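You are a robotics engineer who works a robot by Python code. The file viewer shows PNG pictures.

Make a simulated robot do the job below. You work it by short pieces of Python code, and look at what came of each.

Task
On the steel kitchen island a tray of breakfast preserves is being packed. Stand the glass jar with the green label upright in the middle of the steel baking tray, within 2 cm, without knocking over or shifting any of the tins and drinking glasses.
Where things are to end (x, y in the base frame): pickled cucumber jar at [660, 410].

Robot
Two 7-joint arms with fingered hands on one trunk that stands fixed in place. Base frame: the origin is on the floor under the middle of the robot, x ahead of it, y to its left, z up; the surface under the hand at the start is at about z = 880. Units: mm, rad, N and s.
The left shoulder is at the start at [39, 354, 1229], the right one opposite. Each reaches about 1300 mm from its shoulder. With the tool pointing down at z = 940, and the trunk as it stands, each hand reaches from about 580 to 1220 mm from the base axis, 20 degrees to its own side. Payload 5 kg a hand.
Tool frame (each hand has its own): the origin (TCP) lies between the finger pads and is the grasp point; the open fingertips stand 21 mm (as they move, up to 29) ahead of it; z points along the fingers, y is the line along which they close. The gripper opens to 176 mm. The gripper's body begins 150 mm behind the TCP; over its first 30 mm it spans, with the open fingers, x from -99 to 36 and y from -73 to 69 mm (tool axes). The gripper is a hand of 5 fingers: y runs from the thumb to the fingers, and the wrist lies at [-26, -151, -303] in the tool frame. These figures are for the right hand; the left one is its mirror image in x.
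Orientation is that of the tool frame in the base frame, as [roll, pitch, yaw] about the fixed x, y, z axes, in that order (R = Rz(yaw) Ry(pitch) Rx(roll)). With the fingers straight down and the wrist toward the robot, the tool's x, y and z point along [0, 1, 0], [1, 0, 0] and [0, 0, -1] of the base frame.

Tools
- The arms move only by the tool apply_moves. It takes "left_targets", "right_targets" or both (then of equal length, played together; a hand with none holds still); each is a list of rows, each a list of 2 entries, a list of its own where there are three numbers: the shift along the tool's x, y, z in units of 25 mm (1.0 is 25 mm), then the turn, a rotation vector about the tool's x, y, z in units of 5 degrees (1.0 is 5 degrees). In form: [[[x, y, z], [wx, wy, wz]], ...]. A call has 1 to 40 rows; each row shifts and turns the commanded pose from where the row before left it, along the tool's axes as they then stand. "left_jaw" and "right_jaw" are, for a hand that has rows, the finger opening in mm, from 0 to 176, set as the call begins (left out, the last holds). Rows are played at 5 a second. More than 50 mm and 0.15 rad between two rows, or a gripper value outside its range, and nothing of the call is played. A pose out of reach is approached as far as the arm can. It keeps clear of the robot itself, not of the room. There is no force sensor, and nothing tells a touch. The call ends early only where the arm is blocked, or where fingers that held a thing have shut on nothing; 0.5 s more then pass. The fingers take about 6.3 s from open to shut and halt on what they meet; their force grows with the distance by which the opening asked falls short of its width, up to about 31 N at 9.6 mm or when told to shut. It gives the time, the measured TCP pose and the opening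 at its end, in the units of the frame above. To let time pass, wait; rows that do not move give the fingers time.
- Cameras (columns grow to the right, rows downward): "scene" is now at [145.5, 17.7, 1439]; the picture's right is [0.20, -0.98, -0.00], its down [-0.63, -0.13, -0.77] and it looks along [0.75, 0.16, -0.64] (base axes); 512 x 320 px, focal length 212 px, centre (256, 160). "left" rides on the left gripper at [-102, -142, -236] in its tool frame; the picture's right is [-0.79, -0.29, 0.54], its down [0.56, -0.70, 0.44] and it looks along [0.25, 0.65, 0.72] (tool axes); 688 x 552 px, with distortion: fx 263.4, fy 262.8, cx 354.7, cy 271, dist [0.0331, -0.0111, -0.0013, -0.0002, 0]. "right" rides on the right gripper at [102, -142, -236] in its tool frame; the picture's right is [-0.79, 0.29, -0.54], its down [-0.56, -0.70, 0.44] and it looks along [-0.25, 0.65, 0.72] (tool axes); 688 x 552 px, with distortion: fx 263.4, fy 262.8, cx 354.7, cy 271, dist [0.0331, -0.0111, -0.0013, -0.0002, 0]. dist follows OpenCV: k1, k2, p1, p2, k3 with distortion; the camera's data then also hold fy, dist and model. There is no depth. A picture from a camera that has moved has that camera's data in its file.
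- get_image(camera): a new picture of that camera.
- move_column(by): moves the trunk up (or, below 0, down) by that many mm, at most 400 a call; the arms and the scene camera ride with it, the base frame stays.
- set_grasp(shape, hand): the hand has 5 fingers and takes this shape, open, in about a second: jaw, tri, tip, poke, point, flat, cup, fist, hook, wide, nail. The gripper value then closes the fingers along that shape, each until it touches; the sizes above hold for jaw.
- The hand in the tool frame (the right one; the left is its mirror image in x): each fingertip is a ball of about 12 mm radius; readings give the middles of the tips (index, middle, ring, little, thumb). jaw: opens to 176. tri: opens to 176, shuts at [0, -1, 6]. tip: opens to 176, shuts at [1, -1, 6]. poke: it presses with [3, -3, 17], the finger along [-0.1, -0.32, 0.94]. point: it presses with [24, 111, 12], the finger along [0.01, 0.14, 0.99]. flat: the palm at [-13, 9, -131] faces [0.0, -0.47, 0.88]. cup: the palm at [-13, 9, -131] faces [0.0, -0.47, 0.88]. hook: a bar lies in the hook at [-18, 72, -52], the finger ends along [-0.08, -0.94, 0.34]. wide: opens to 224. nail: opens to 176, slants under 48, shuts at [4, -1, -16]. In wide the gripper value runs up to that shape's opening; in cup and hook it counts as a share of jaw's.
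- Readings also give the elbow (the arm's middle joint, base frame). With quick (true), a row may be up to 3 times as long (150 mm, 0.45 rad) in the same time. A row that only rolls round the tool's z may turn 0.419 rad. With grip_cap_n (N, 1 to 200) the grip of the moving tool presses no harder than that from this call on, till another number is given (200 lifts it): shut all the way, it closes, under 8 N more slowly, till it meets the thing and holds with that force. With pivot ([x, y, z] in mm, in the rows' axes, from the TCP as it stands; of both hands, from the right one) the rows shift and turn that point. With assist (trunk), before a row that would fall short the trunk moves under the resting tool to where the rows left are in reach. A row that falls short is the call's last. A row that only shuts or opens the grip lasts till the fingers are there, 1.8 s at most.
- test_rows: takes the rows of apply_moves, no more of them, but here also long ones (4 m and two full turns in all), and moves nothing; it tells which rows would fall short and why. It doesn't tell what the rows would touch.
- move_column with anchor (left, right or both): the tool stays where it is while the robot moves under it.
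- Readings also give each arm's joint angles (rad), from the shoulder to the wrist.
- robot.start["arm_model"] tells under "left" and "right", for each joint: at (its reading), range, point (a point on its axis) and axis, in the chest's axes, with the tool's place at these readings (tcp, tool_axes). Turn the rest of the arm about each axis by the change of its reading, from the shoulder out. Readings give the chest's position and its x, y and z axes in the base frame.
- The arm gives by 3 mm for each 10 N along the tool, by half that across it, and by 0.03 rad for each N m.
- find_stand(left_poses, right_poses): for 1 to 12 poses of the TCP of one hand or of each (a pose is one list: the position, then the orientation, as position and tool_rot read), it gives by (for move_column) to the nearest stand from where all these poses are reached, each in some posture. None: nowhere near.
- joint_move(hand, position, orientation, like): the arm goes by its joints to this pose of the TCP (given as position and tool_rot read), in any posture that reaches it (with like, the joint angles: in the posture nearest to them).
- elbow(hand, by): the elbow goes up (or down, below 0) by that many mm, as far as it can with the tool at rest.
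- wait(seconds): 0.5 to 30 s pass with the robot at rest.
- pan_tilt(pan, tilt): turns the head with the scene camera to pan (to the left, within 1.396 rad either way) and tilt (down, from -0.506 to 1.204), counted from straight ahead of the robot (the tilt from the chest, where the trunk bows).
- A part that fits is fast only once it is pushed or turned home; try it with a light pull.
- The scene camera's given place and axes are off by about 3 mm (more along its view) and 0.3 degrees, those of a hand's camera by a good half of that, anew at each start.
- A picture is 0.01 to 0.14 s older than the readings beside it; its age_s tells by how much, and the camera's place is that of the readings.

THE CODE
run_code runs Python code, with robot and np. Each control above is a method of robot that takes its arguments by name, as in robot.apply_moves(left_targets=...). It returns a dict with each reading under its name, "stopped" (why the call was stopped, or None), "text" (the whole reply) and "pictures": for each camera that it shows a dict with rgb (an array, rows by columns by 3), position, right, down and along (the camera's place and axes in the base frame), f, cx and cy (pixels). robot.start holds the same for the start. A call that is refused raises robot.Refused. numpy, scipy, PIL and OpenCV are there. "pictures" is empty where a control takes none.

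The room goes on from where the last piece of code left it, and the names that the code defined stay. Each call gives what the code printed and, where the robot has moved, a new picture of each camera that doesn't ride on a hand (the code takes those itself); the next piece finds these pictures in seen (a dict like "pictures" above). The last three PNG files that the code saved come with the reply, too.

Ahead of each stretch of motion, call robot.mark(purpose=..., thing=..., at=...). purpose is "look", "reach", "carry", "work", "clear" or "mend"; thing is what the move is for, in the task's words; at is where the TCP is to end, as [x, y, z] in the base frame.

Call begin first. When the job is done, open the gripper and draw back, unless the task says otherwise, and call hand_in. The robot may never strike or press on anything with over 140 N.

Request:
begin()

```text
The code runs in /workdir/runs/start0.
t: 0.0
left_position: [686.3, 523.7, 1102.2]
left_tool_rot: [-3.139, -0.001, 1.569]
left_width: 175.5
left_shape: jaw
left_fingertips: [[-11.1, 100.0, 6.1], [19.6, 100.5, 6.7], [48.5, 100.9, 1.0], [74.9, 98.2, -31.8], [0.4, -100.7, 3.9]]
left_joint angles: [0.932, 0.88, -0.131, 2.091, 1.002, -1.977, 0.517]
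left_elbow: [308.2, 734.2, 1044.5]
right_position: [757.2, -100.1, 1156.6]
right_tool_rot: [3.141, 0.001, 1.569]
right_width: 175.5
right_shape: jaw
right_fingertips: [[10.8, 99.7, 6.1], [-19.3, 99.8, 7.9], [-47.9, 101.4, -0.2], [-75.1, 98.3, -32.0], [-0.6, -100.7, 4.0]]
right_joint angles: [1.515, 0.328, -0.888, 1.847, 0.874, -2.025, 1.084]
right_elbow: [519.3, -486.7, 1189.4]
trunk travel left (down, up): [-388.0, 413.0]
chest position: [37.5, 0.6, 1229.2]
chest axes: [[0.9959, -0.0003, -0.091], [0.0003, 1.0, -0.0001], [0.091, 0.0001, 0.9959]]
head pan, tilt: [0.206, 0.679]
at 0 s; pictures: scene
```

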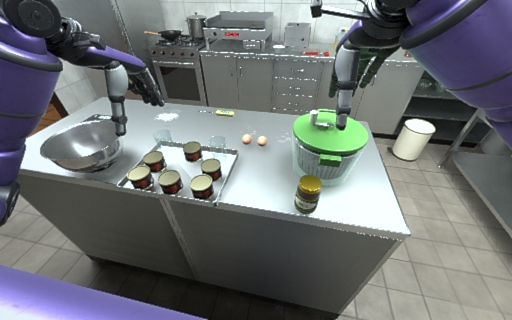

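```python
import cv2, json
from PIL import Image
print(robot.start.keys())
print(robot.start['arm_model'])
def save(p,name,scale=1,crop=None):
    im=p['rgb'] if isinstance(p,dict) else p
    if crop: im=im[crop[1]:crop[3],crop[0]:crop[2]]
    im=cv2.resize(im,None,fx=scale,fy=scale,interpolation=cv2.INTER_CUBIC)
    Image.fromarray(im).save(name)
P0={}
for c in ['scene','left','right']:
    r=robot.get_image(camera=c)
    P0[c]=r['pictures'][c]
    print({k:v for k,v in P0[c].items() if k!='rgb'})
save(P0['scene'],'s.png',3)
save(P0['left'],'l.png',2)
save(P0['right'],'r.png',2)
```

```text
dict_keys(['stopped', 'text', 't', 'left_position', 'left_tool_rot', 'left_width', 'left_shape', 'left_fingertips', 'left_joint angles', 'left_elbow', 'right_position', 'right_tool_rot', 'right_width', 'right_shape', 'right_fingertips', 'right_joint angles', 'right_elbow', 'trunk travel left (down, up)', 'chest position', 'chest axes', 'head pan, tilt', 'pictures', 'arm_model'])
{'left': {'at': [0.93288, 0.87982, -0.13125, 2.09125, 1.00112, -1.97676, 0.51697], 'range': [[-1.15192, 2.96706], [-0.40143, 2.56563], [-2.56563, 2.56563], [0.03491, 2.51327], [-2.86234, 2.86234], [-2.00713, 2.00713], [-3.00197, 3.00197]], 'point': [[2.2, 268.2, -0.7], [2.2, 354.0, -0.6], [79.7, 469.4, -56.4], [284.8, 735.6, -158.9], [360.0, 691.5, -34.5], [459.0, 548.7, 226.3], [496.4, 548.8, 186.0]], 'axis': [[0.0, -1.0, -0.0001], [0.5839, -0.0001, 0.8118], [-0.5174, -0.7706, 0.372], [0.5438, -0.6318, -0.5523], [-0.3159, 0.4556, -0.8322], [-0.3613, -0.8688, -0.3385], [-0.6812, -0.0019, 0.7321]], 'slides': [False, False, False, False, False, False, False], 'tcp': [640.2, 523.2, -59.2], 'tool_axes': [[-0.0006, 1.0, 0.0021], [0.9946, 0.0003, 0.1034], [0.1034, 0.0022, -0.9946]]}, 'right': {'at': [1.51529, 0.32882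, -0.88767, 1.84586, 0.87371, -2.02528, 1.0835], 'range': [[-1.15192, 2.96706], [-0.40143, 2.56563], [-2.56563, 2.56563], [0.03491, 2.51327], [-2.86234, 2.86234], [-2.00713, 2.00713], [-3.00197, 3.00197]], 'point': [[2.2, -268.5, -0.7], [2.2, -354.3, -0.7], [143.9, -402.6, -6.6], [484.5, -488.5, 2.6], [522.0, -375.5, 97.1], [524.8, -126.6, 287.5], [562.3, -126.7, 247.3]], 'axis': [[0.0, -1.0, -0.0001], [-0.0411, 0.0001, -0.9992], [0.9456, -0.3229, -0.0389], [-0.1718, -0.5975, 0.7833], [0.009, 0.7941, 0.6077], [0.645, -0.469, 0.6033], [0.6826, -0.0013, -0.7308]], 'slides': [False, False, False, False, False, False, False], 'tcp': [706.6, -100.8, 2.4], 'tool_axes': [[0.0015, 1.0, -0.0003], [0.9944, -0.0015, 0.1054], [0.1054, -0.0005, -0.9944]]}}
{'position': array([ 145.5,   17.7, 1439. ]), 'right': array([ 0.2045, -0.9789, -0.0028]), 'down': array([-0.6261, -0.1286, -0.769 ]), 'along': array([ 0.7524,  0.1591, -0.6392]), 'f': 211.5, 'cx': 256.0, 'cy': 160.0, 'age_s': 0.051}
{'position': array([ 544.5,  421.4, 1338.3]), 'right': array([-0.2885, -0.7902, -0.5406]), 'down': array([-0.703 ,  0.5582, -0.4408]), 'along': array([ 0.65  ,  0.2529, -0.7166]), 'f': 263.4, 'cx': 354.7, 'cy': 271.0, 'fy': 262.8, 'dist': array([ 0.0331, -0.0111, -0.0013, -0.0002,  0.    ]), 'model': 'radial', 'age_s': 0.036}
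{'position': array([ 618. ,    2.6, 1393.2]), 'right': array([ 0.2857, -0.7916,  0.5401]), 'down': array([-0.7029, -0.5562, -0.4434]), 'along': array([ 0.6514, -0.2529, -0.7153]), 'f': 263.4, 'cx': 354.7, 'cy': 271.0, 'fy': 262.8, 'dist': array([ 0.0331, -0.0111, -0.0013, -0.0002,  0.    ]), 'model': 'radial', 'age_s': 0.033}
at 0 s; pictures: s.png, l.png, r.png
```

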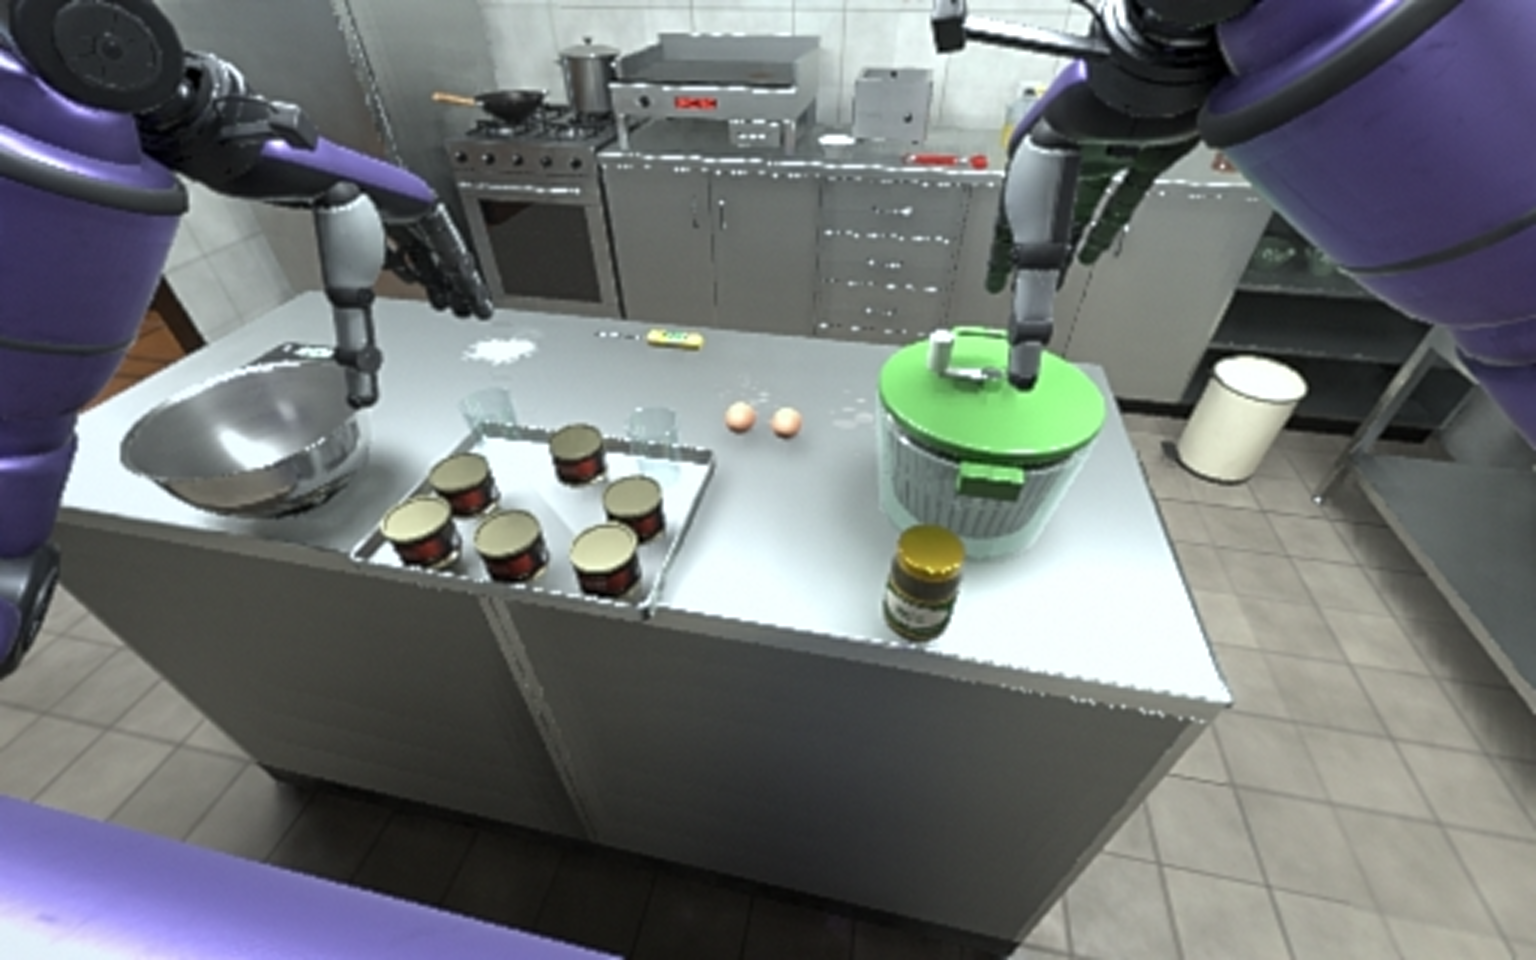

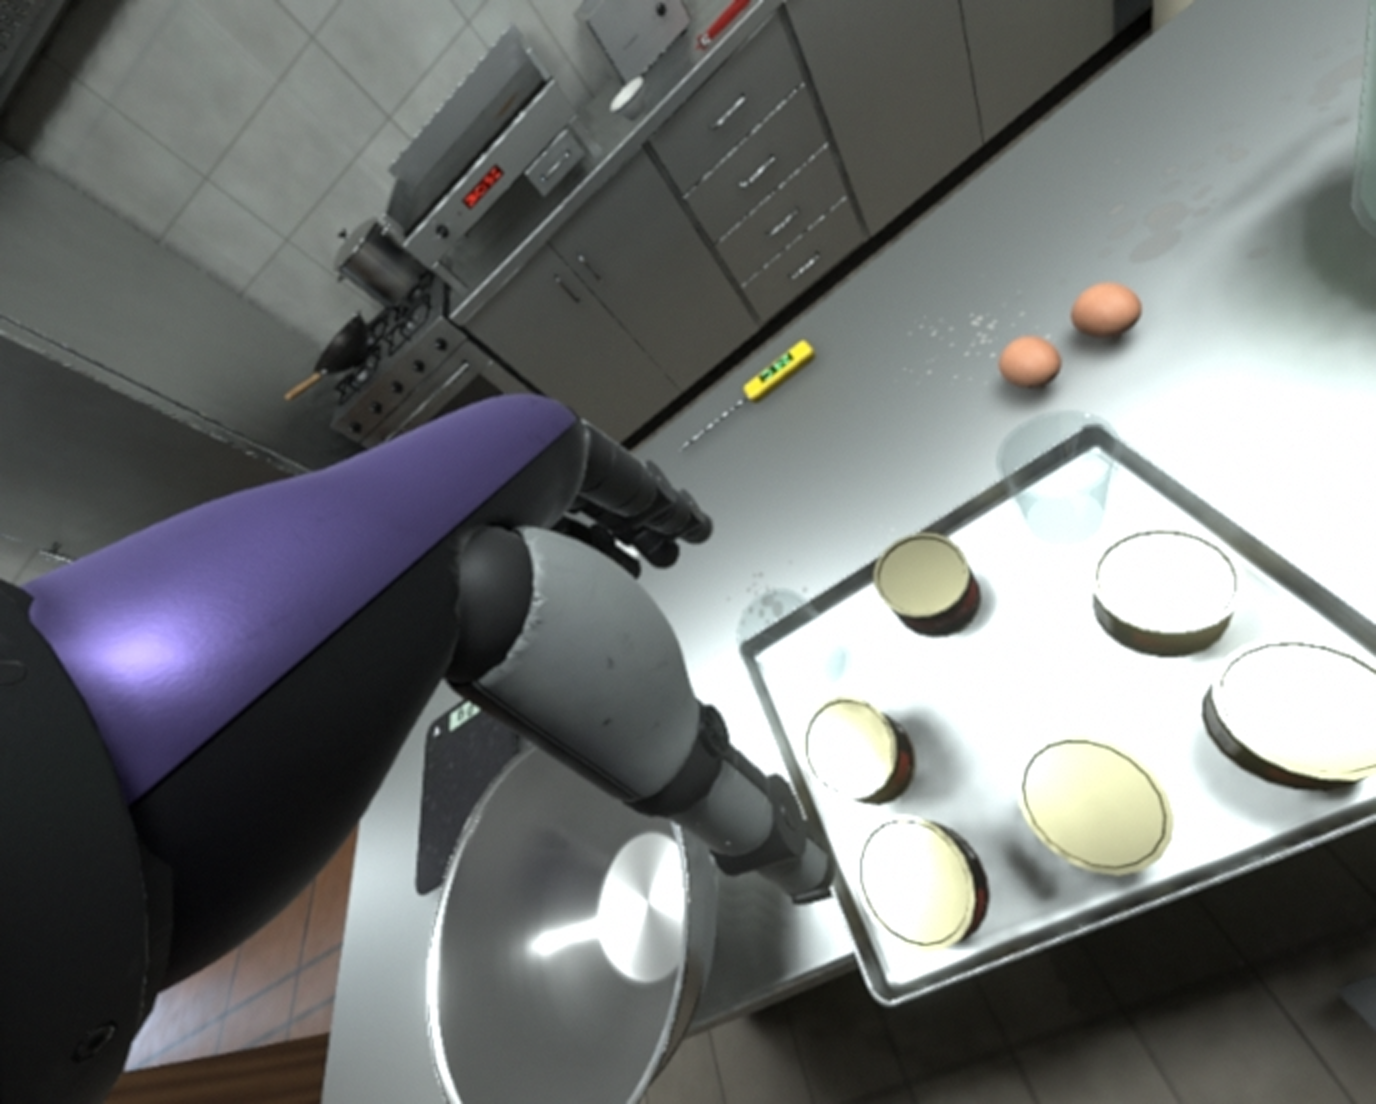

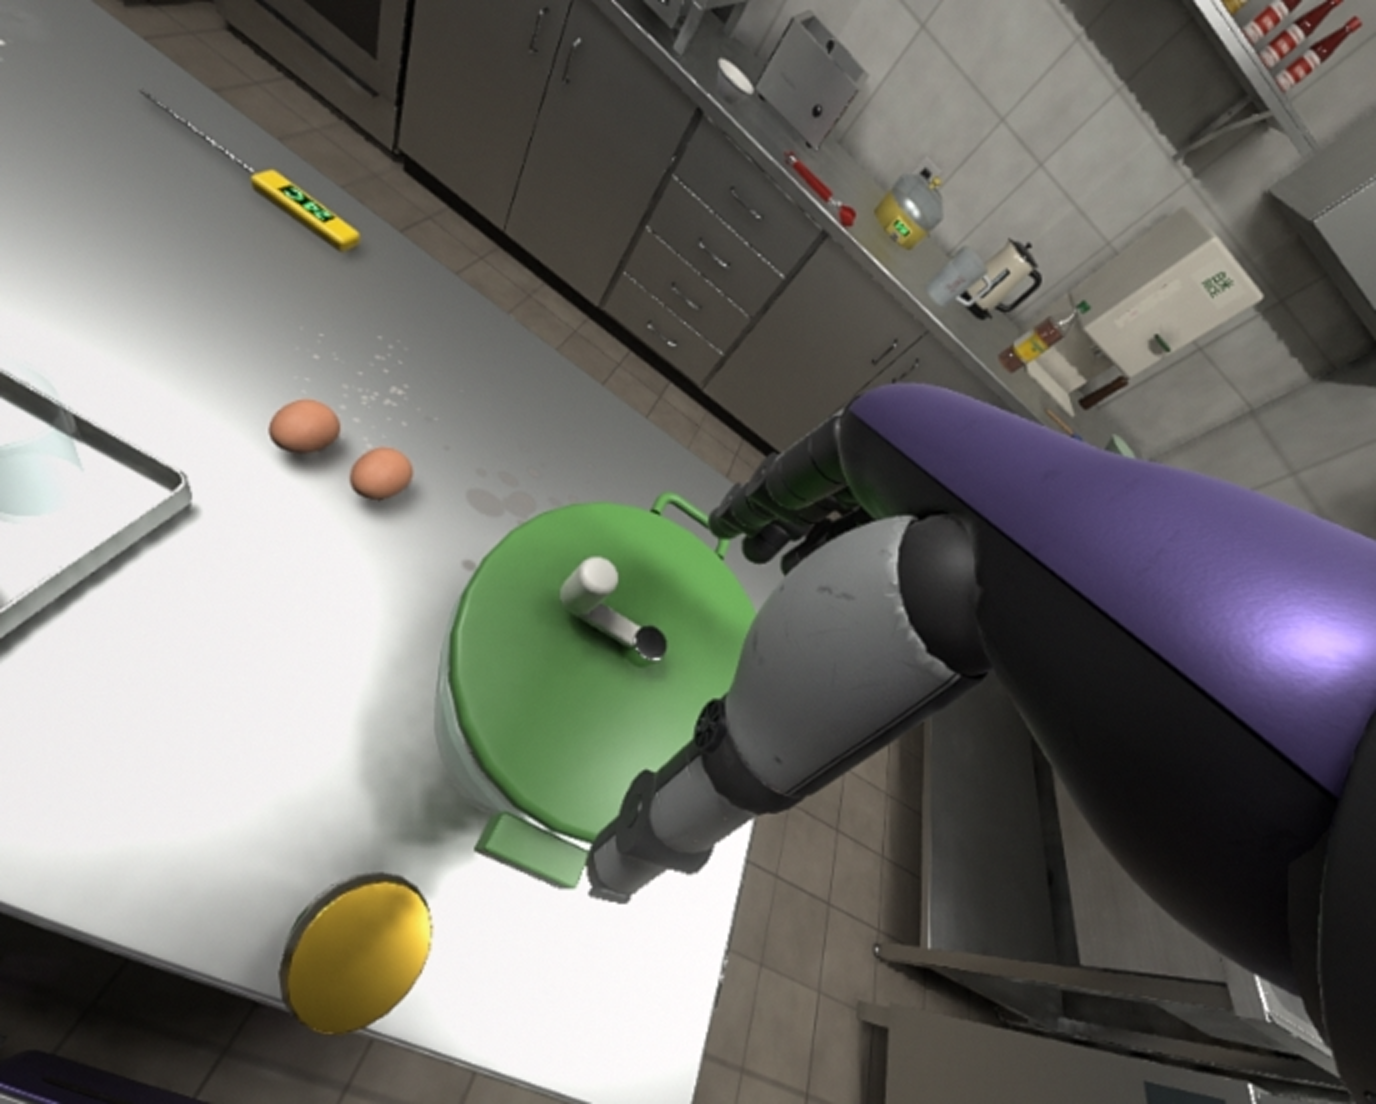

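```python
from scipy.spatial.transform import Rotation as Rot
from scipy.optimize import least_squares
def KD(p):
    K=np.array([[p['f'],0,p['cx']],[0,p.get('fy',p['f']),p['cy']],[0,0,1.]])
    D=np.array(p.get('dist',np.zeros(5)),float)
    return K,D
def Rc(p): return np.array([p['right'],p['down'],p['along']]).T
def ray(p,u,v):
    K,D=KD(p)
    n=cv2.undistortPoints(np.array([[[u,v]]],float),K,D)[0,0]
    d=Rc(p)@np.array([n[0],n[1],1]); return np.array(p['position']),d/np.linalg.norm(d)
def onz(p,u,v,z):
    o,d=ray(p,u,v); return o+d*(z-o[2])/d[2]
def proj(p,X):
    K,D=KD(p); X=np.atleast_2d(X).astype(float)
    Xc=(X-p['position'])@Rc(p)
    return cv2.projectPoints(Xc,np.zeros(3),np.zeros(3),K,D)[0][:,0]
def tri(obs):
    A=np.zeros((3,3));b=np.zeros(3);rs=[]
    for p,u,v in obs:
        o,d=ray(p,u,v);M=np.eye(3)-np.outer(d,d);A+=M;b+=M@o;rs.append((o,M))
    X=np.linalg.solve(A,b);return X.round(1),[round(np.linalg.norm(M@(X-o)),1) for o,M in rs]
S,L,R=P0['scene'],P0['left'],P0['right']
print('egg1',tri([(S,740/3,417/3),(L,1030/2,362/2),(R,305/2,426/2)]))
print('egg2',tri([(S,786/3,422/3),(L,1106/2,309/2),(R,381/2,473/2)]))
print('tray corner',tri([(S,713/3,452/3),(L,1097/2,425/2),(R,186/2,477/2)]))
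print('tray corner nl',tri([(S,355/3,553/3),(L,884/2,1004/2)]))
print('lid',tri([(S,930/3,547/3),(R,358/2,955/2)]))
print('knob',tri([(S,941/3,335/3),(R,597/2,577/2)]))
for n,s,l in [('far',(576,440),(923,575)),('right',(632,495),(1165,583)),('nearmid',(508,532),(1095,806)),('nearleft',(418,519),(918,881)),('left',(460,472),(851,749))]:
    print(n,tri([(S,s[0]/3,s[1]/3),(L,l[0]/2,l[1]/2)]))
save(S,'s.png',10,(270,150,350,230))
save(S,'s2.png',8,(105,115,255,215))
save(R,'r.png',6,(120,410,240,540))
```

```text
egg1 (array([893.7, 220.8, 910.4]), [np.float64(5.5), np.float64(5.9), np.float64(0.6)])
egg2 (array([893.7, 151.8, 910.9]), [np.float64(5.5), np.float64(5.5), np.float64(0.0)])
tray corner (array([798.8, 234.7, 916.9]), [np.float64(3.8), np.float64(5.9), np.float64(3.0)])
tray corner nl (array([530.1, 572.8, 926.9]), [np.float64(3.6), np.float64(3.6)])
lid (array([596.3, -44.7, 998.7]), [np.float64(1.3), np.float64(1.3)])
knob (array([ 787. ,  -35.1, 1125.9]), [np.float64(0.0), np.float64(0.0)])
far (array([747.9, 405.6, 947.4]), [np.float64(5.2), np.float64(5.2)])
right (array([662.7, 295.4, 944.1]), [np.float64(5.1), np.float64(5.1)])
nearmid (array([575.6, 406.6, 946.7]), [np.float64(4.4), np.float64(4.4)])
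nearleft (array([575.3, 516.2, 947.5]), [np.float64(2.9), np.float64(2.9)])
left (array([659.3, 517.1, 948.2]), [np.float64(3.7), np.float64(3.7)])
at 0 s; pictures: s.png, s2.png, r.png
```

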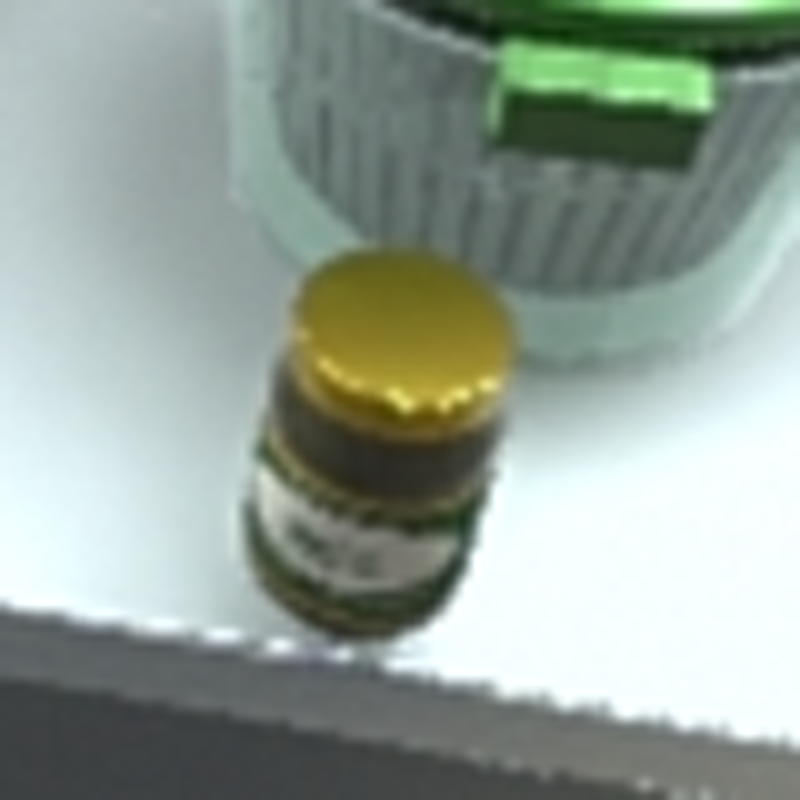

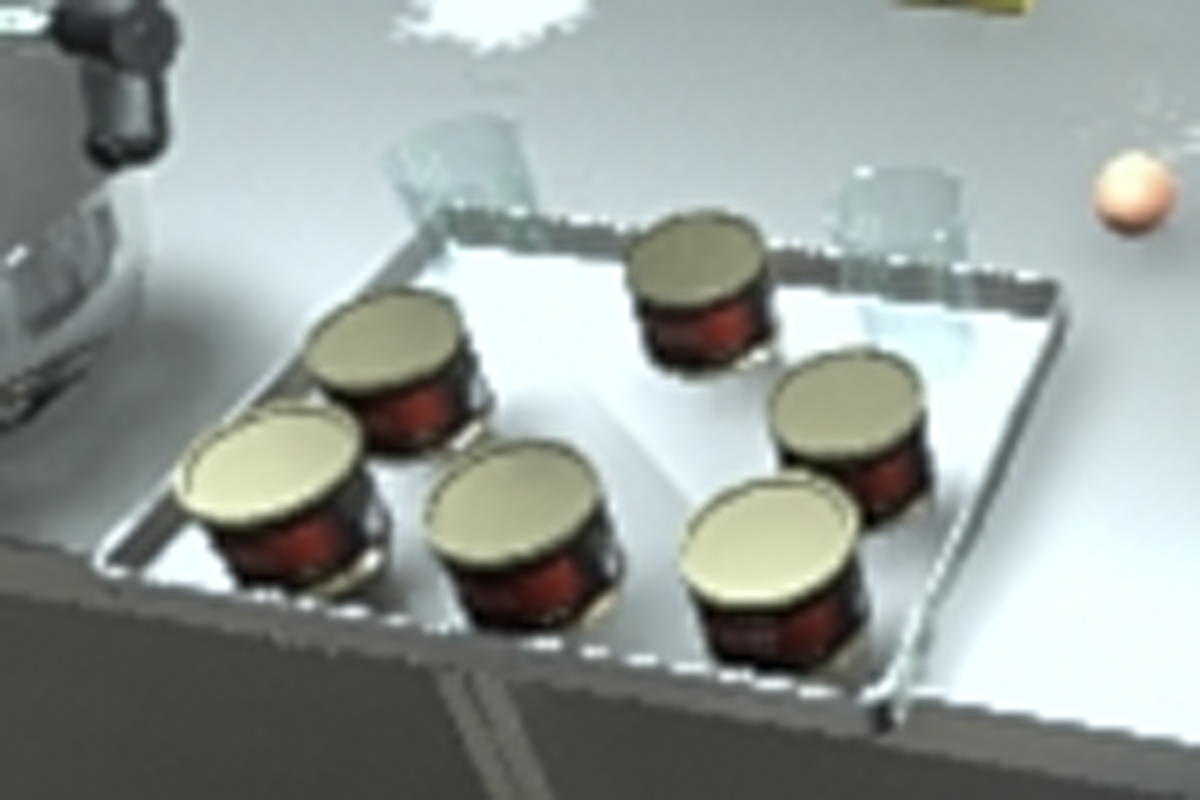

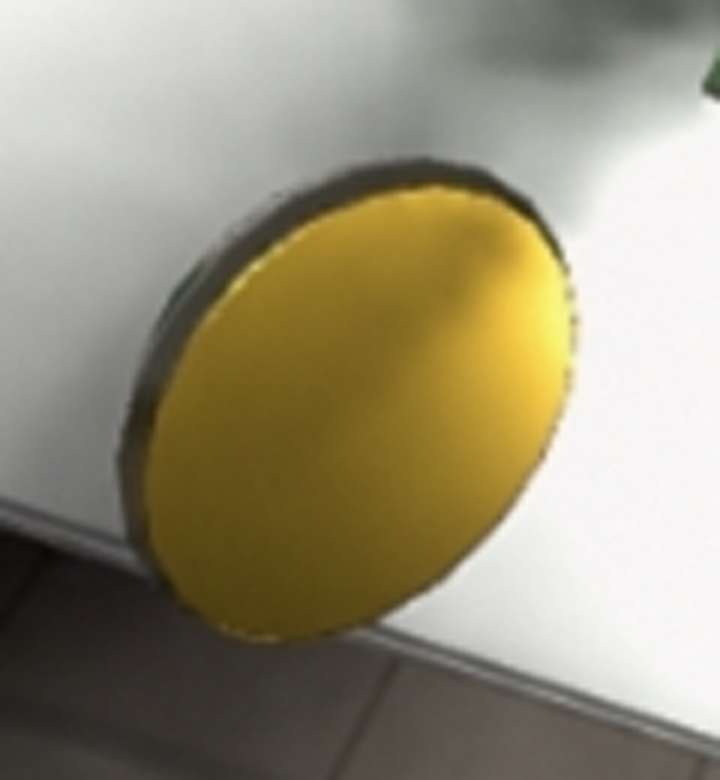

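```python
def circ(pts):
    pts=np.array(pts)[:,:2]
    A=np.c_[2*pts,np.ones(len(pts))];b=(pts**2).sum(1)
    s=np.linalg.lstsq(A,b,rcond=None)[0];r=np.sqrt(s[2]+s[0]**2+s[1]**2)
    return s[:2].round(1),round(r,1),round(np.std(np.linalg.norm(pts-s[:2],axis=1)),2)
lidR=[(120+u/6,410+v/6) for u,v in [(440,186),(530,222),(577,320),(545,450),(440,580),(290,643),(190,610),(147,490),(185,345),(260,262),(350,205)]]
lidS=[(270+u/10,150+v/10) for u,v in [(400,246),(470,268),(516,335),(490,390),(420,410),(340,380),(295,325),(325,268)]]
for z in [990,995,1000,1005,1010]:
    print(z,circ([onz(R,u,v,z) for u,v in lidR]),circ([onz(S,u,v,z) for u,v in lidS]))
botS=[(270+u/10,150+v/10) for u,v in [(245,550),(270,595),(320,632),(365,641),(420,625),(462,585)]]
for z in [875,880,885,890]:
    print(z,circ([onz(S,u,v,z) for u,v in botS]))
# table edge
for z in [875,880,885,890]:
    print(z,[onz(R,u/2,v/2,z).round() for u,v in [(0,905),(280,1003),(590,1100),(750,840),(697,1100)]],[onz(S,u/3,v/3,z).round() for u,v in [(700,612),(1230,703),(1100,367)]],[onz(L,u/2,v/2,z).round() for u,v in [(850,955),(700,1022)]])
# spinner
spR=[(u/2,v/2) for u,v in [(600,503),(520,530),(468,590),(452,660),(480,760),(560,830),(700,545),(750,605)]]
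spS=[(u/3,v/3) for u,v in [(880,380),(905,348),(1075,368),(1105,410),(1070,445),(1000,455),(920,430)]]
for z in [1040,1060,1070,1080,1090]:
    print(z,circ([onz(R,u,v,z) for u,v in spR]),circ([onz(S,u,v,z) for u,v in spS]))
print('handle',tri([(S,270+497/10,150+85/10),(R,476/2,849/2)]),tri([(S,270+712/10,150+112/10),(R,573/2,887/2)]))
```

```text
990 (array([597.3, -46.9]), np.float64(31.9), np.float64(0.31)) (array([605.4, -49.3]), np.float64(32.5), np.float64(0.96))
995 (array([597.6, -46.3]), np.float64(31.5), np.float64(0.3)) (array([600.3, -48.5]), np.float64(32.2), np.float64(0.95))
1000 (array([597.8, -45.7]), np.float64(31.1), np.float64(0.3)) (array([595.2, -47.8]), np.float64(31.8), np.float64(0.94))
1005 (array([598.1, -45.1]), np.float64(30.7), np.float64(0.3)) (array([590.1, -47. ]), np.float64(31.5), np.float64(0.93))
1010 (array([598.3, -44.4]), np.float64(30.3), np.float64(0.29)) (array([584.9, -46.3]), np.float64(31.1), np.float64(0.92))
875 (array([613.4, -49.8]), np.float64(35.5), np.float64(0.79))
880 (array([609.2, -49.2]), np.float64(35.2), np.float64(0.78))
885 (array([605.1, -48.6]), np.float64(34.9), np.float64(0.77))
890 (array([600.9, -48. ]), np.float64(34.6), np.float64(0.77))
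875 [array([556., 127., 875.]), array([557., -31., 875.]), array([ 560., -260.,  875.]), array([ 774., -349.,  875.]), array([ 580., -352.,  875.])] [array([569., 185., 875.]), array([ 567., -353.,  875.]), array([1233., -352.,  875.])] [array([556., 606., 875.]), array([554., 744., 875.])]
880 [array([557., 126., 880.]), array([557., -31., 880.]), array([ 561., -257.,  880.]), array([ 772., -346.,  880.]), array([ 580., -349.,  880.])] [array([565., 184., 880.]), array([ 563., -350.,  880.]), array([1223., -349.,  880.])] [array([556., 604., 880.]), array([554., 741., 880.])]
885 [array([558., 124., 885.]), array([558., -31., 885.]), array([ 562., -255.,  885.]), array([ 771., -342.,  885.]), array([ 581., -345.,  885.])] [array([562., 182., 885.]), array([ 560., -346.,  885.]), array([1213., -345.,  885.])] [array([556., 602., 885.]), array([554., 737., 885.])]
890 [array([558., 123., 890.]), array([559., -30., 890.]), array([ 562., -252.,  890.]), array([ 769., -339.,  890.]), array([ 581., -342.,  890.])] [array([558., 181., 890.]), array([ 556., -343.,  890.]), array([1204., -342.,  890.])] [array([555., 600., 890.]), array([554., 734., 890.])]
1040 (array([ 805.2, -101.5]), np.float64(127.1), np.float64(1.14)) (array([ 834.7, -104.3]), np.float64(128.9), np.float64(1.74))
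1060 (array([794.6, -95.6]), np.float64(119.9), np.float64(1.07)) (array([800.2, -98.2]), np.float64(122.5), np.float64(1.65))
1070 (array([789.3, -92.6]), np.float64(116.3), np.float64(1.04)) (array([782.9, -95.2]), np.float64(119.2), np.float64(1.61))
1080 (array([784. , -89.7]), np.float64(112.7), np.float64(1.01)) (array([765.6, -92.1]), np.float64(116.0), np.float64(1.56))
1090 (array([778.7, -86.7]), np.float64(109.1), np.float64(0.98)) (array([748.3, -89.1]), np.float64(112.8), np.float64(1.52))
handle (array([ 652.8,  -64.5, 1045.4]), [np.float64(1.4), np.float64(1.4)]) (array([ 655.5, -125.5, 1042.9]), [np.float64(1.7), np.float64(1.7)])
at 0 s; pictures: none, as the robot has not moved
```

```python
# orthographic top views
def ortho(p,z,xr=(480,860),yr=(180,640),s=2.5):
    xs=np.arange(xr[1],xr[0],-1/s);ys=np.arange(yr[1],yr[0],-1/s)
    X,Y=np.meshgrid(xs,ys,indexing='ij')
    Pw=np.c_[X.ravel(),Y.ravel(),np.full(X.size,z)]
    Xc=(Pw-p['position'])@Rc(p);K,D=KD(p)
    a=Xc[:,0]/Xc[:,2];b=Xc[:,1]/Xc[:,2];r2=a*a+b*b;k=1+D[0]*r2+D[1]*r2**2
    u=K[0,0]*(a*k+2*D[2]*a*b+D[3]*(r2+2*a*a))+K[0,2];v=K[1,1]*(b*k+D[2]*(r2+2*b*b)+2*D[3]*a*b)+K[1,2]
    im=cv2.remap(p['rgb'],(u-.5).reshape(X.shape).astype('f4'),(v-.5).reshape(X.shape).astype('f4'),cv2.INTER_CUBIC)
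    for x in range(int(np.ceil(xr[0]/50))*50,int(xr[1]),50):
        for y in range(int(np.ceil(yr[0]/50))*50,int(yr[1]),50):
            c=(int((yr[1]-y)*s),int((xr[1]-x)*s));cv2.drawMarker(im,c,(255,0,0),cv2.MARKER_CROSS,8,1)
            if x%100==0 and y%100==0: cv2.putText(im,f'{x},{y}',(c[0]+3,c[1]-3),0,0.4,(0,0,255),1)
    return im
Image.fromarray(np.hstack([ortho(L,946,s=2),ortho(S,946,s=2)])).save('o1.png')
print('glassR',tri([(S,105+900/8,115+203/8),(L,1058/2,452/2)]))
print('glassL',tri([(S,105+455/8,115+152/8),(L,778/2,625/2)]))
print('tray',[onz(L,u/2,v/2,915).round() for u,v in [(884,1004),(742,648),(1097,425)]],[onz(S,105+u/8,115+v/8,915).round() for u,v in [(95,563),(447,205),(1065,283),(890,700)]],onz(R,186/2,477/2,915).round())
def Rdown(a):
    a=np.radians(a);y=np.array([np.cos(a),np.sin(a),0]);z=np.array([0,0,-1.]);return np.c_[np.cross(y,z),y,z]
def pose(r,h): return np.array(r[h+'_position'],float),Rot.from_euler('xyz',r[h+'_tool_rot']).as_matrix()
def rows(p0,R0,way):
    out=[]
    for p,Rm in way:
        out.append([(R0.T@(np.array(p)-p0)/25).tolist(),(np.degrees(Rot.from_matrix(R0.T@Rm).as_rotvec())/5).tolist()]);p0,R0=np.array(p,float),Rm
    return out
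pr,Rr=pose(robot.start,'right');pl,Rl=pose(robot.start,'left')
for a in [60,75,90]:
    e=Rot.from_matrix(Rdown(a)).as_euler('xyz').tolist()
    print(a,robot.find_stand(right_poses=[[598,-46,985]+e,[598,-46,1150]+e,[660,410,1100]+e,[660,410,985]+e])['text'])
    print(robot.test_rows(right_targets=rows(pr,Rr,[([598,-46,1150],Rdown(a)),([598,-46,985],Rdown(a)),([598,-46,1100],Rdown(a)),([620,200,1100],Rdown(a))]))['text'])
```

```text
glassR (array([750.4, 294. , 991.2]), [np.float64(3.8), np.float64(3.8)])
glassL (array([746. , 515.8, 996.1]), [np.float64(1.3), np.float64(1.3)])
tray [array([527., 580., 915.]), array([792., 581., 915.]), array([793., 237., 915.])] [array([535., 583., 915.]), array([808., 582., 915.]), array([808., 233., 915.]), array([534., 227., 915.])] [802. 237. 915.]
60 by: 0.0
every row is in reach
right fingertips at the last pose, as now bent (base frame): [[660.0, 291.0, 1095.0], [686.0, 276.0, 1094.0], [711.0, 262.0, 1101.0], [733.0, 246.0, 1133.0], [569.0, 112.0, 1097.0]]
75 by: 0.0
every row is in reach
right fingertips at the last pose, as now bent (base frame): [[635.0, 298.0, 1095.0], [664.0, 291.0, 1094.0], [692.0, 284.0, 1101.0], [717.0, 274.0, 1133.0], [593.0, 101.0, 1097.0]]
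90 by: 0.0
every row is in reach
right fingertips at the last pose, as now bent (base frame): [[608.0, 299.0, 1095.0], [638.0, 299.0, 1094.0], [667.0, 300.0, 1101.0], [694.0, 297.0, 1133.0], [619.0, 98.0, 1097.0]]
at 0 s; pictures: scene, o1.png
```

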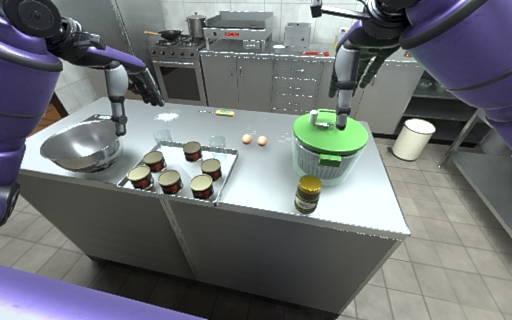

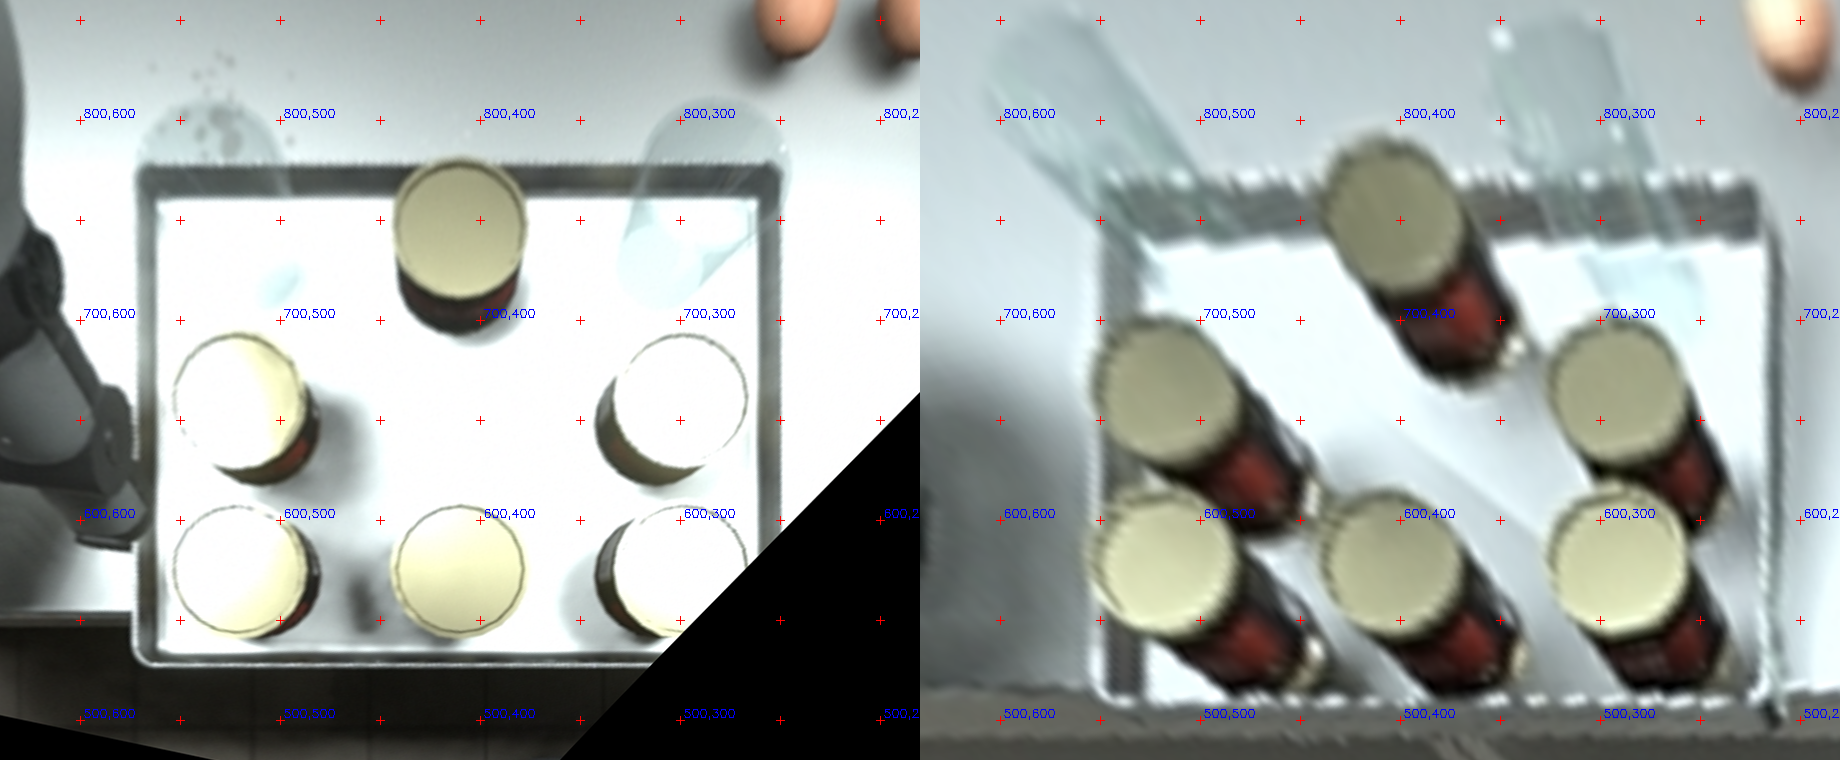

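```python
robot.mark(purpose='reach',thing='glass jar with the green label',at=[595,-46,985])
r=robot.set_grasp(shape='tri',hand='right');print(r['text'])
p=robot.get_image(camera='right')['pictures']['right'];save(p,'r.png',2)
```

```text
t: 0.9
left_position: [685.1, 522.9, 1101.6]
left_tool_rot: [-3.137, -0.003, 1.569]
left_width: 175.5
left_shape: jaw
left_fingertips: [[-11.1, 100.0, 6.1], [19.6, 100.5, 6.7], [48.5, 100.9, 1.0], [74.9, 98.2, -31.8], [0.4, -100.7, 3.9]]
left_joint angles: [0.932, 0.88, -0.133, 2.091, 1.0, -1.977, 0.517]
left_elbow: [307.3, 734.7, 1045.1]
right_position: [757.3, -101.3, 1156.8]
right_tool_rot: [-3.14, 0.003, 1.567]
right_width: 174.2
right_shape: tri
right_fingertips: [[15.0, 99.0, 6.3], [-14.4, 99.9, 7.1], [-43.9, -13.8, -93.1], [-63.7, -15.8, -99.0], [-0.6, -100.7, 4.0]]
right_joint angles: [1.517, 0.328, -0.888, 1.845, 0.874, -2.026, 1.084]
right_elbow: [518.3, -488.2, 1189.3]
trunk travel left (down, up): [-388.0, 413.0]
chest position: [37.4, 0.6, 1229.2]
chest axes: [[0.9959, -0.0003, -0.0909], [0.0003, 1.0, -0.0001], [0.0909, 0.0001, 0.9959]]
head pan, tilt: [0.206, 0.679]
at 1 s; pictures: scene, r.png
```

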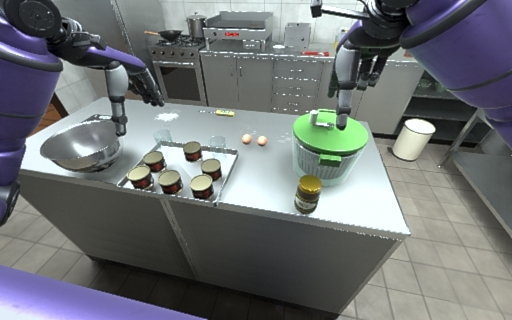

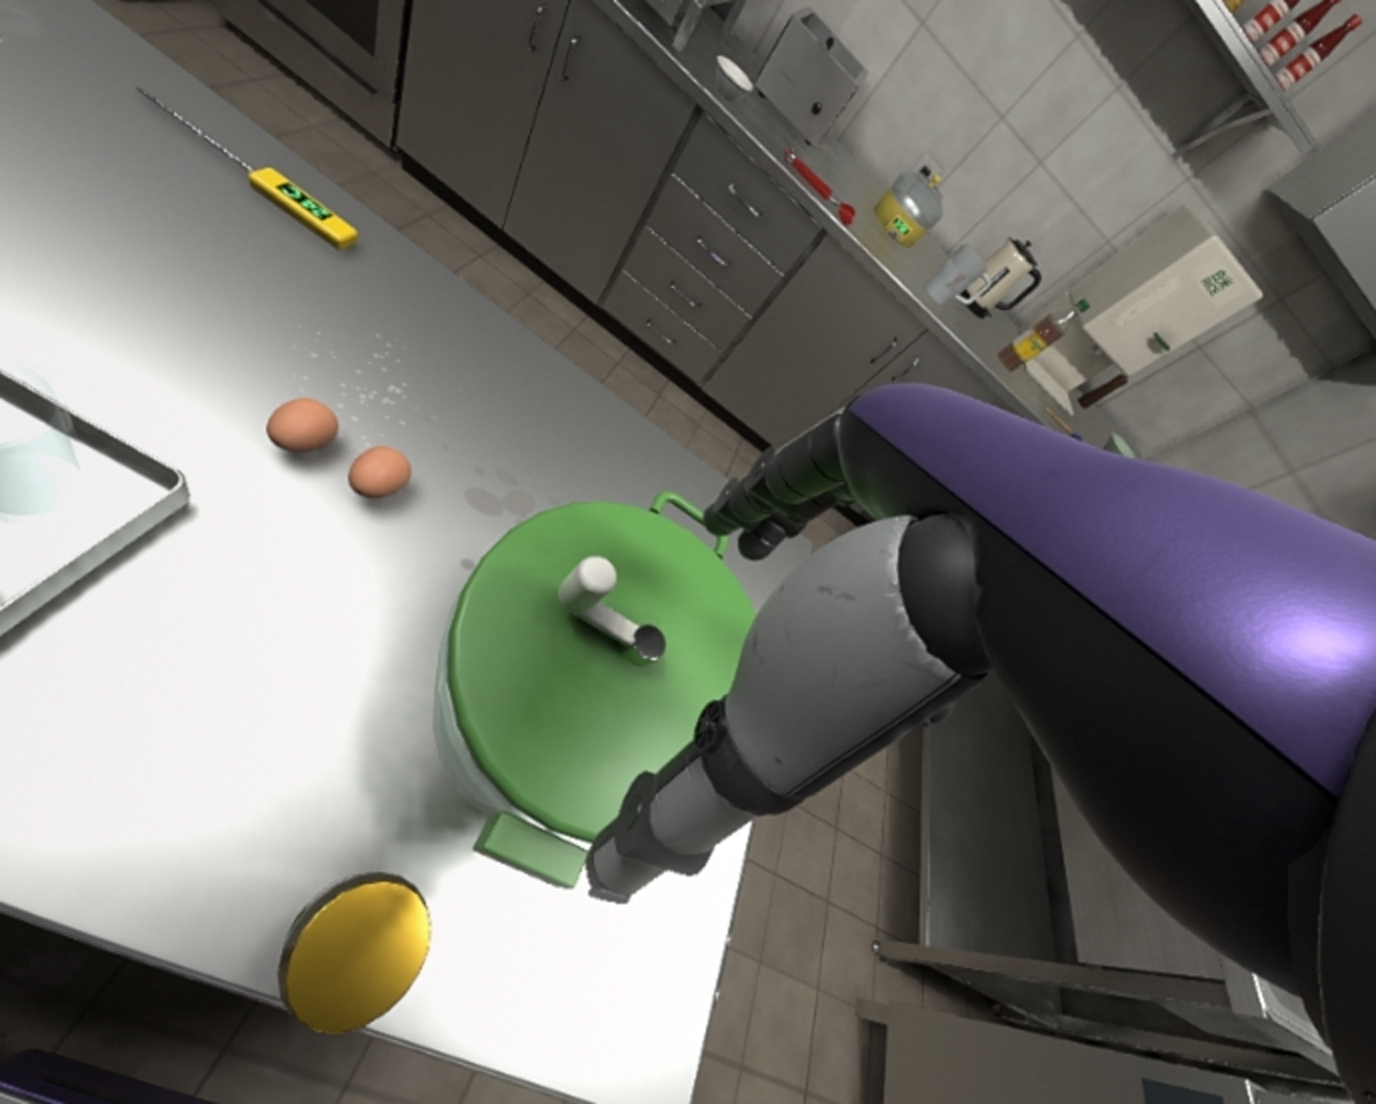

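```python
S1=seen['scene'];R1=p;pr,Rr=pose(r,'right');pl,Rl=pose(r,'left')
def handmodel(w):
    h=w/2+12.5
    ch={'thumb':([(0,-h,4),(0,-h-1,-30),(3,-(h*.55+32),-85),(8,-55,-160)],[12,15,22,28]),
        'index':([(15,h,6),(15,h+2,-22),(15,h*.7+42,-62),(15,55,-125)],[12,13,14,16]),
        'mid':([(-15,h,7),(-15,h+2,-22),(-15,h*.7+44,-62),(-15,58,-124)],[12,13,14,16]),
        'ring':([(-44,-14,-93),(-45,-10,-66),(-46,35,-55),(-46,55,-125)],[12,13,14,16]),
        'little':([(-64,-16,-99),(-67,-13,-72),(-74,30,-60),(-80,48,-128),(-70,-40,-175)],[12,13,14,20,28])}
    out=[]
    for k,(ps,rs) in ch.items():
        ps=np.array(ps,float)
        for i in range(len(ps)-1):
            for t in np.linspace(0,1,6): out.append((k,ps[i]*(1-t)+ps[i+1]*t,rs[i]*(1-t)+rs[i+1]*t))
    return out
def overlay(p,pos,Rm,w,s,crop):
    im=cv2.resize(p['rgb'][crop[1]:crop[3],crop[0]:crop[2]],None,fx=s,fy=s,interpolation=cv2.INTER_CUBIC)
    im=(255*(im/255.)**0.6).astype('u1');raw=im.copy()
    for k,q,rad in handmodel(w):
        X=pos+Rm@q;uv=(proj(p,X)[0]-crop[:2])*s;d=(X-p['position'])@p['along']
        cv2.circle(im,(int(uv[0]),int(uv[1])),int(rad*p['f']/d*s),{'thumb':(255,0,0),'index':(0,255,0),'mid':(0,0,255),'ring':(255,255,0),'little':(255,0,255)}[k],1)
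    return np.hstack([raw,im])
Image.fromarray(overlay(S1,pr,Rr,175,7,(315,10,415,140))).save('h.png')
hp=[onz(R,u/2,v/2,1045).round() for u,v in [(476,849),(573,887),(500,813),(587,850)]];print(hp)
def clear(pos,Rm,w):
    best={}
    for k,q,rad in handmodel(w):
        X=pos+Rm@q
        d1=np.linalg.norm(np.maximum(0,np.maximum(np.array([650,-128,1025])-X,X-np.array([680,-62,1047]))))
        rr=np.hypot(X[0]-792,X[1]+95)
        d2=np.hypot(max(0,rr-126),max(0,X[2]-1050));d3=np.hypot(max(0,rr-120),max(0,X[2]-1070))
        d4=np.hypot(max(0,np.hypot(X[0]-787,X[1]+35)-13),max(0,X[2]-1128))
        best[k]=min(best.get(k,999),round(min(d1,d2,d3,d4)-rad))
    return best
def Rg(a,lean): return Rdown(a)@Rot.from_euler('y',-lean,degrees=True).as_matrix()
print(Rg(90,15).round(2))
for z in [975,995]:
  for a in [80,90,100,110]:
    for lean in [0,10,15,20]:
        print(z,a,lean,clear(np.array([598,-46,z]),Rg(a,lean),100))
```

```text
[array([ 653.,  -63., 1045.]), array([ 655., -123., 1045.]), array([ 672.,  -65., 1045.]), array([ 674., -122., 1045.])]
[[-0.97  0.    0.26]
 [ 0.    1.   -0.  ]
 [-0.26  0.   -0.97]]
975 80 0 {'thumb': 45, 'index': 89, 'mid': 62, 'ring': -4, 'little': -13}
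975 80 10 {'thumb': 55, 'index': 89, 'mid': 61, 'ring': 8, 'little': -5}
975 80 15 {'thumb': 58, 'index': 88, 'mid': 61, 'ring': 14, 'little': 1}
975 80 20 {'thumb': 61, 'index': 87, 'mid': 61, 'ring': 21, 'little': 8}
975 90 0 {'thumb': 34, 'index': 94, 'mid': 73, 'ring': -4, 'little': -10}
975 90 10 {'thumb': 44, 'index': 98, 'mid': 72, 'ring': 7, 'little': -2}
975 90 15 {'thumb': 48, 'index': 97, 'mid': 72, 'ring': 14, 'little': 3}
975 90 20 {'thumb': 51, 'index': 96, 'mid': 72, 'ring': 20, 'little': 10}
975 100 0 {'thumb': 22, 'index': 99, 'mid': 83, 'ring': 2, 'little': -4}
975 100 10 {'thumb': 33, 'index': 103, 'mid': 82, 'ring': 8, 'little': 3}
975 100 15 {'thumb': 37, 'index': 104, 'mid': 82, 'ring': 14, 'little': 6}
975 100 20 {'thumb': 40, 'index': 104, 'mid': 82, 'ring': 20, 'little': 11}
975 110 0 {'thumb': 11, 'index': 102, 'mid': 92, 'ring': 9, 'little': 1}
975 110 10 {'thumb': 22, 'index': 106, 'mid': 92, 'ring': 12, 'little': 11}
975 110 15 {'thumb': 26, 'index': 108, 'mid': 92, 'ring': 16, 'little': 12}
975 110 20 {'thumb': 29, 'index': 109, 'mid': 92, 'ring': 20, 'little': 15}
995 80 0 {'thumb': 47, 'index': 86, 'mid': 62, 'ring': 3, 'little': -5}
995 80 10 {'thumb': 53, 'index': 89, 'mid': 61, 'ring': 15, 'little': 10}
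995 80 15 {'thumb': 55, 'index': 88, 'mid': 61, 'ring': 22, 'little': 16}
995 80 20 {'thumb': 56, 'index': 87, 'mid': 61, 'ring': 28, 'little': 24}
995 90 0 {'thumb': 35, 'index': 92, 'mid': 73, 'ring': 4, 'little': -1}
995 90 10 {'thumb': 42, 'index': 95, 'mid': 72, 'ring': 16, 'little': 13}
995 90 15 {'thumb': 44, 'index': 96, 'mid': 72, 'ring': 22, 'little': 21}
995 90 20 {'thumb': 46, 'index': 96, 'mid': 72, 'ring': 29, 'little': 27}
995 100 0 {'thumb': 24, 'index': 97, 'mid': 83, 'ring': 8, 'little': 2}
995 100 10 {'thumb': 31, 'index': 99, 'mid': 82, 'ring': 17, 'little': 14}
995 100 15 {'thumb': 33, 'index': 100, 'mid': 82, 'ring': 22, 'little': 22}
995 100 20 {'thumb': 35, 'index': 101, 'mid': 82, 'ring': 28, 'little': 29}
995 110 0 {'thumb': 13, 'index': 101, 'mid': 89, 'ring': 14, 'little': 7}
995 110 10 {'thumb': 20, 'index': 103, 'mid': 90, 'ring': 20, 'little': 18}
995 110 15 {'thumb': 22, 'index': 104, 'mid': 90, 'ring': 24, 'little': 24}
995 110 20 {'thumb': 24, 'index': 104, 'mid': 90, 'ring': 29, 'little': 31}
at 1 s; pictures: h.png
```

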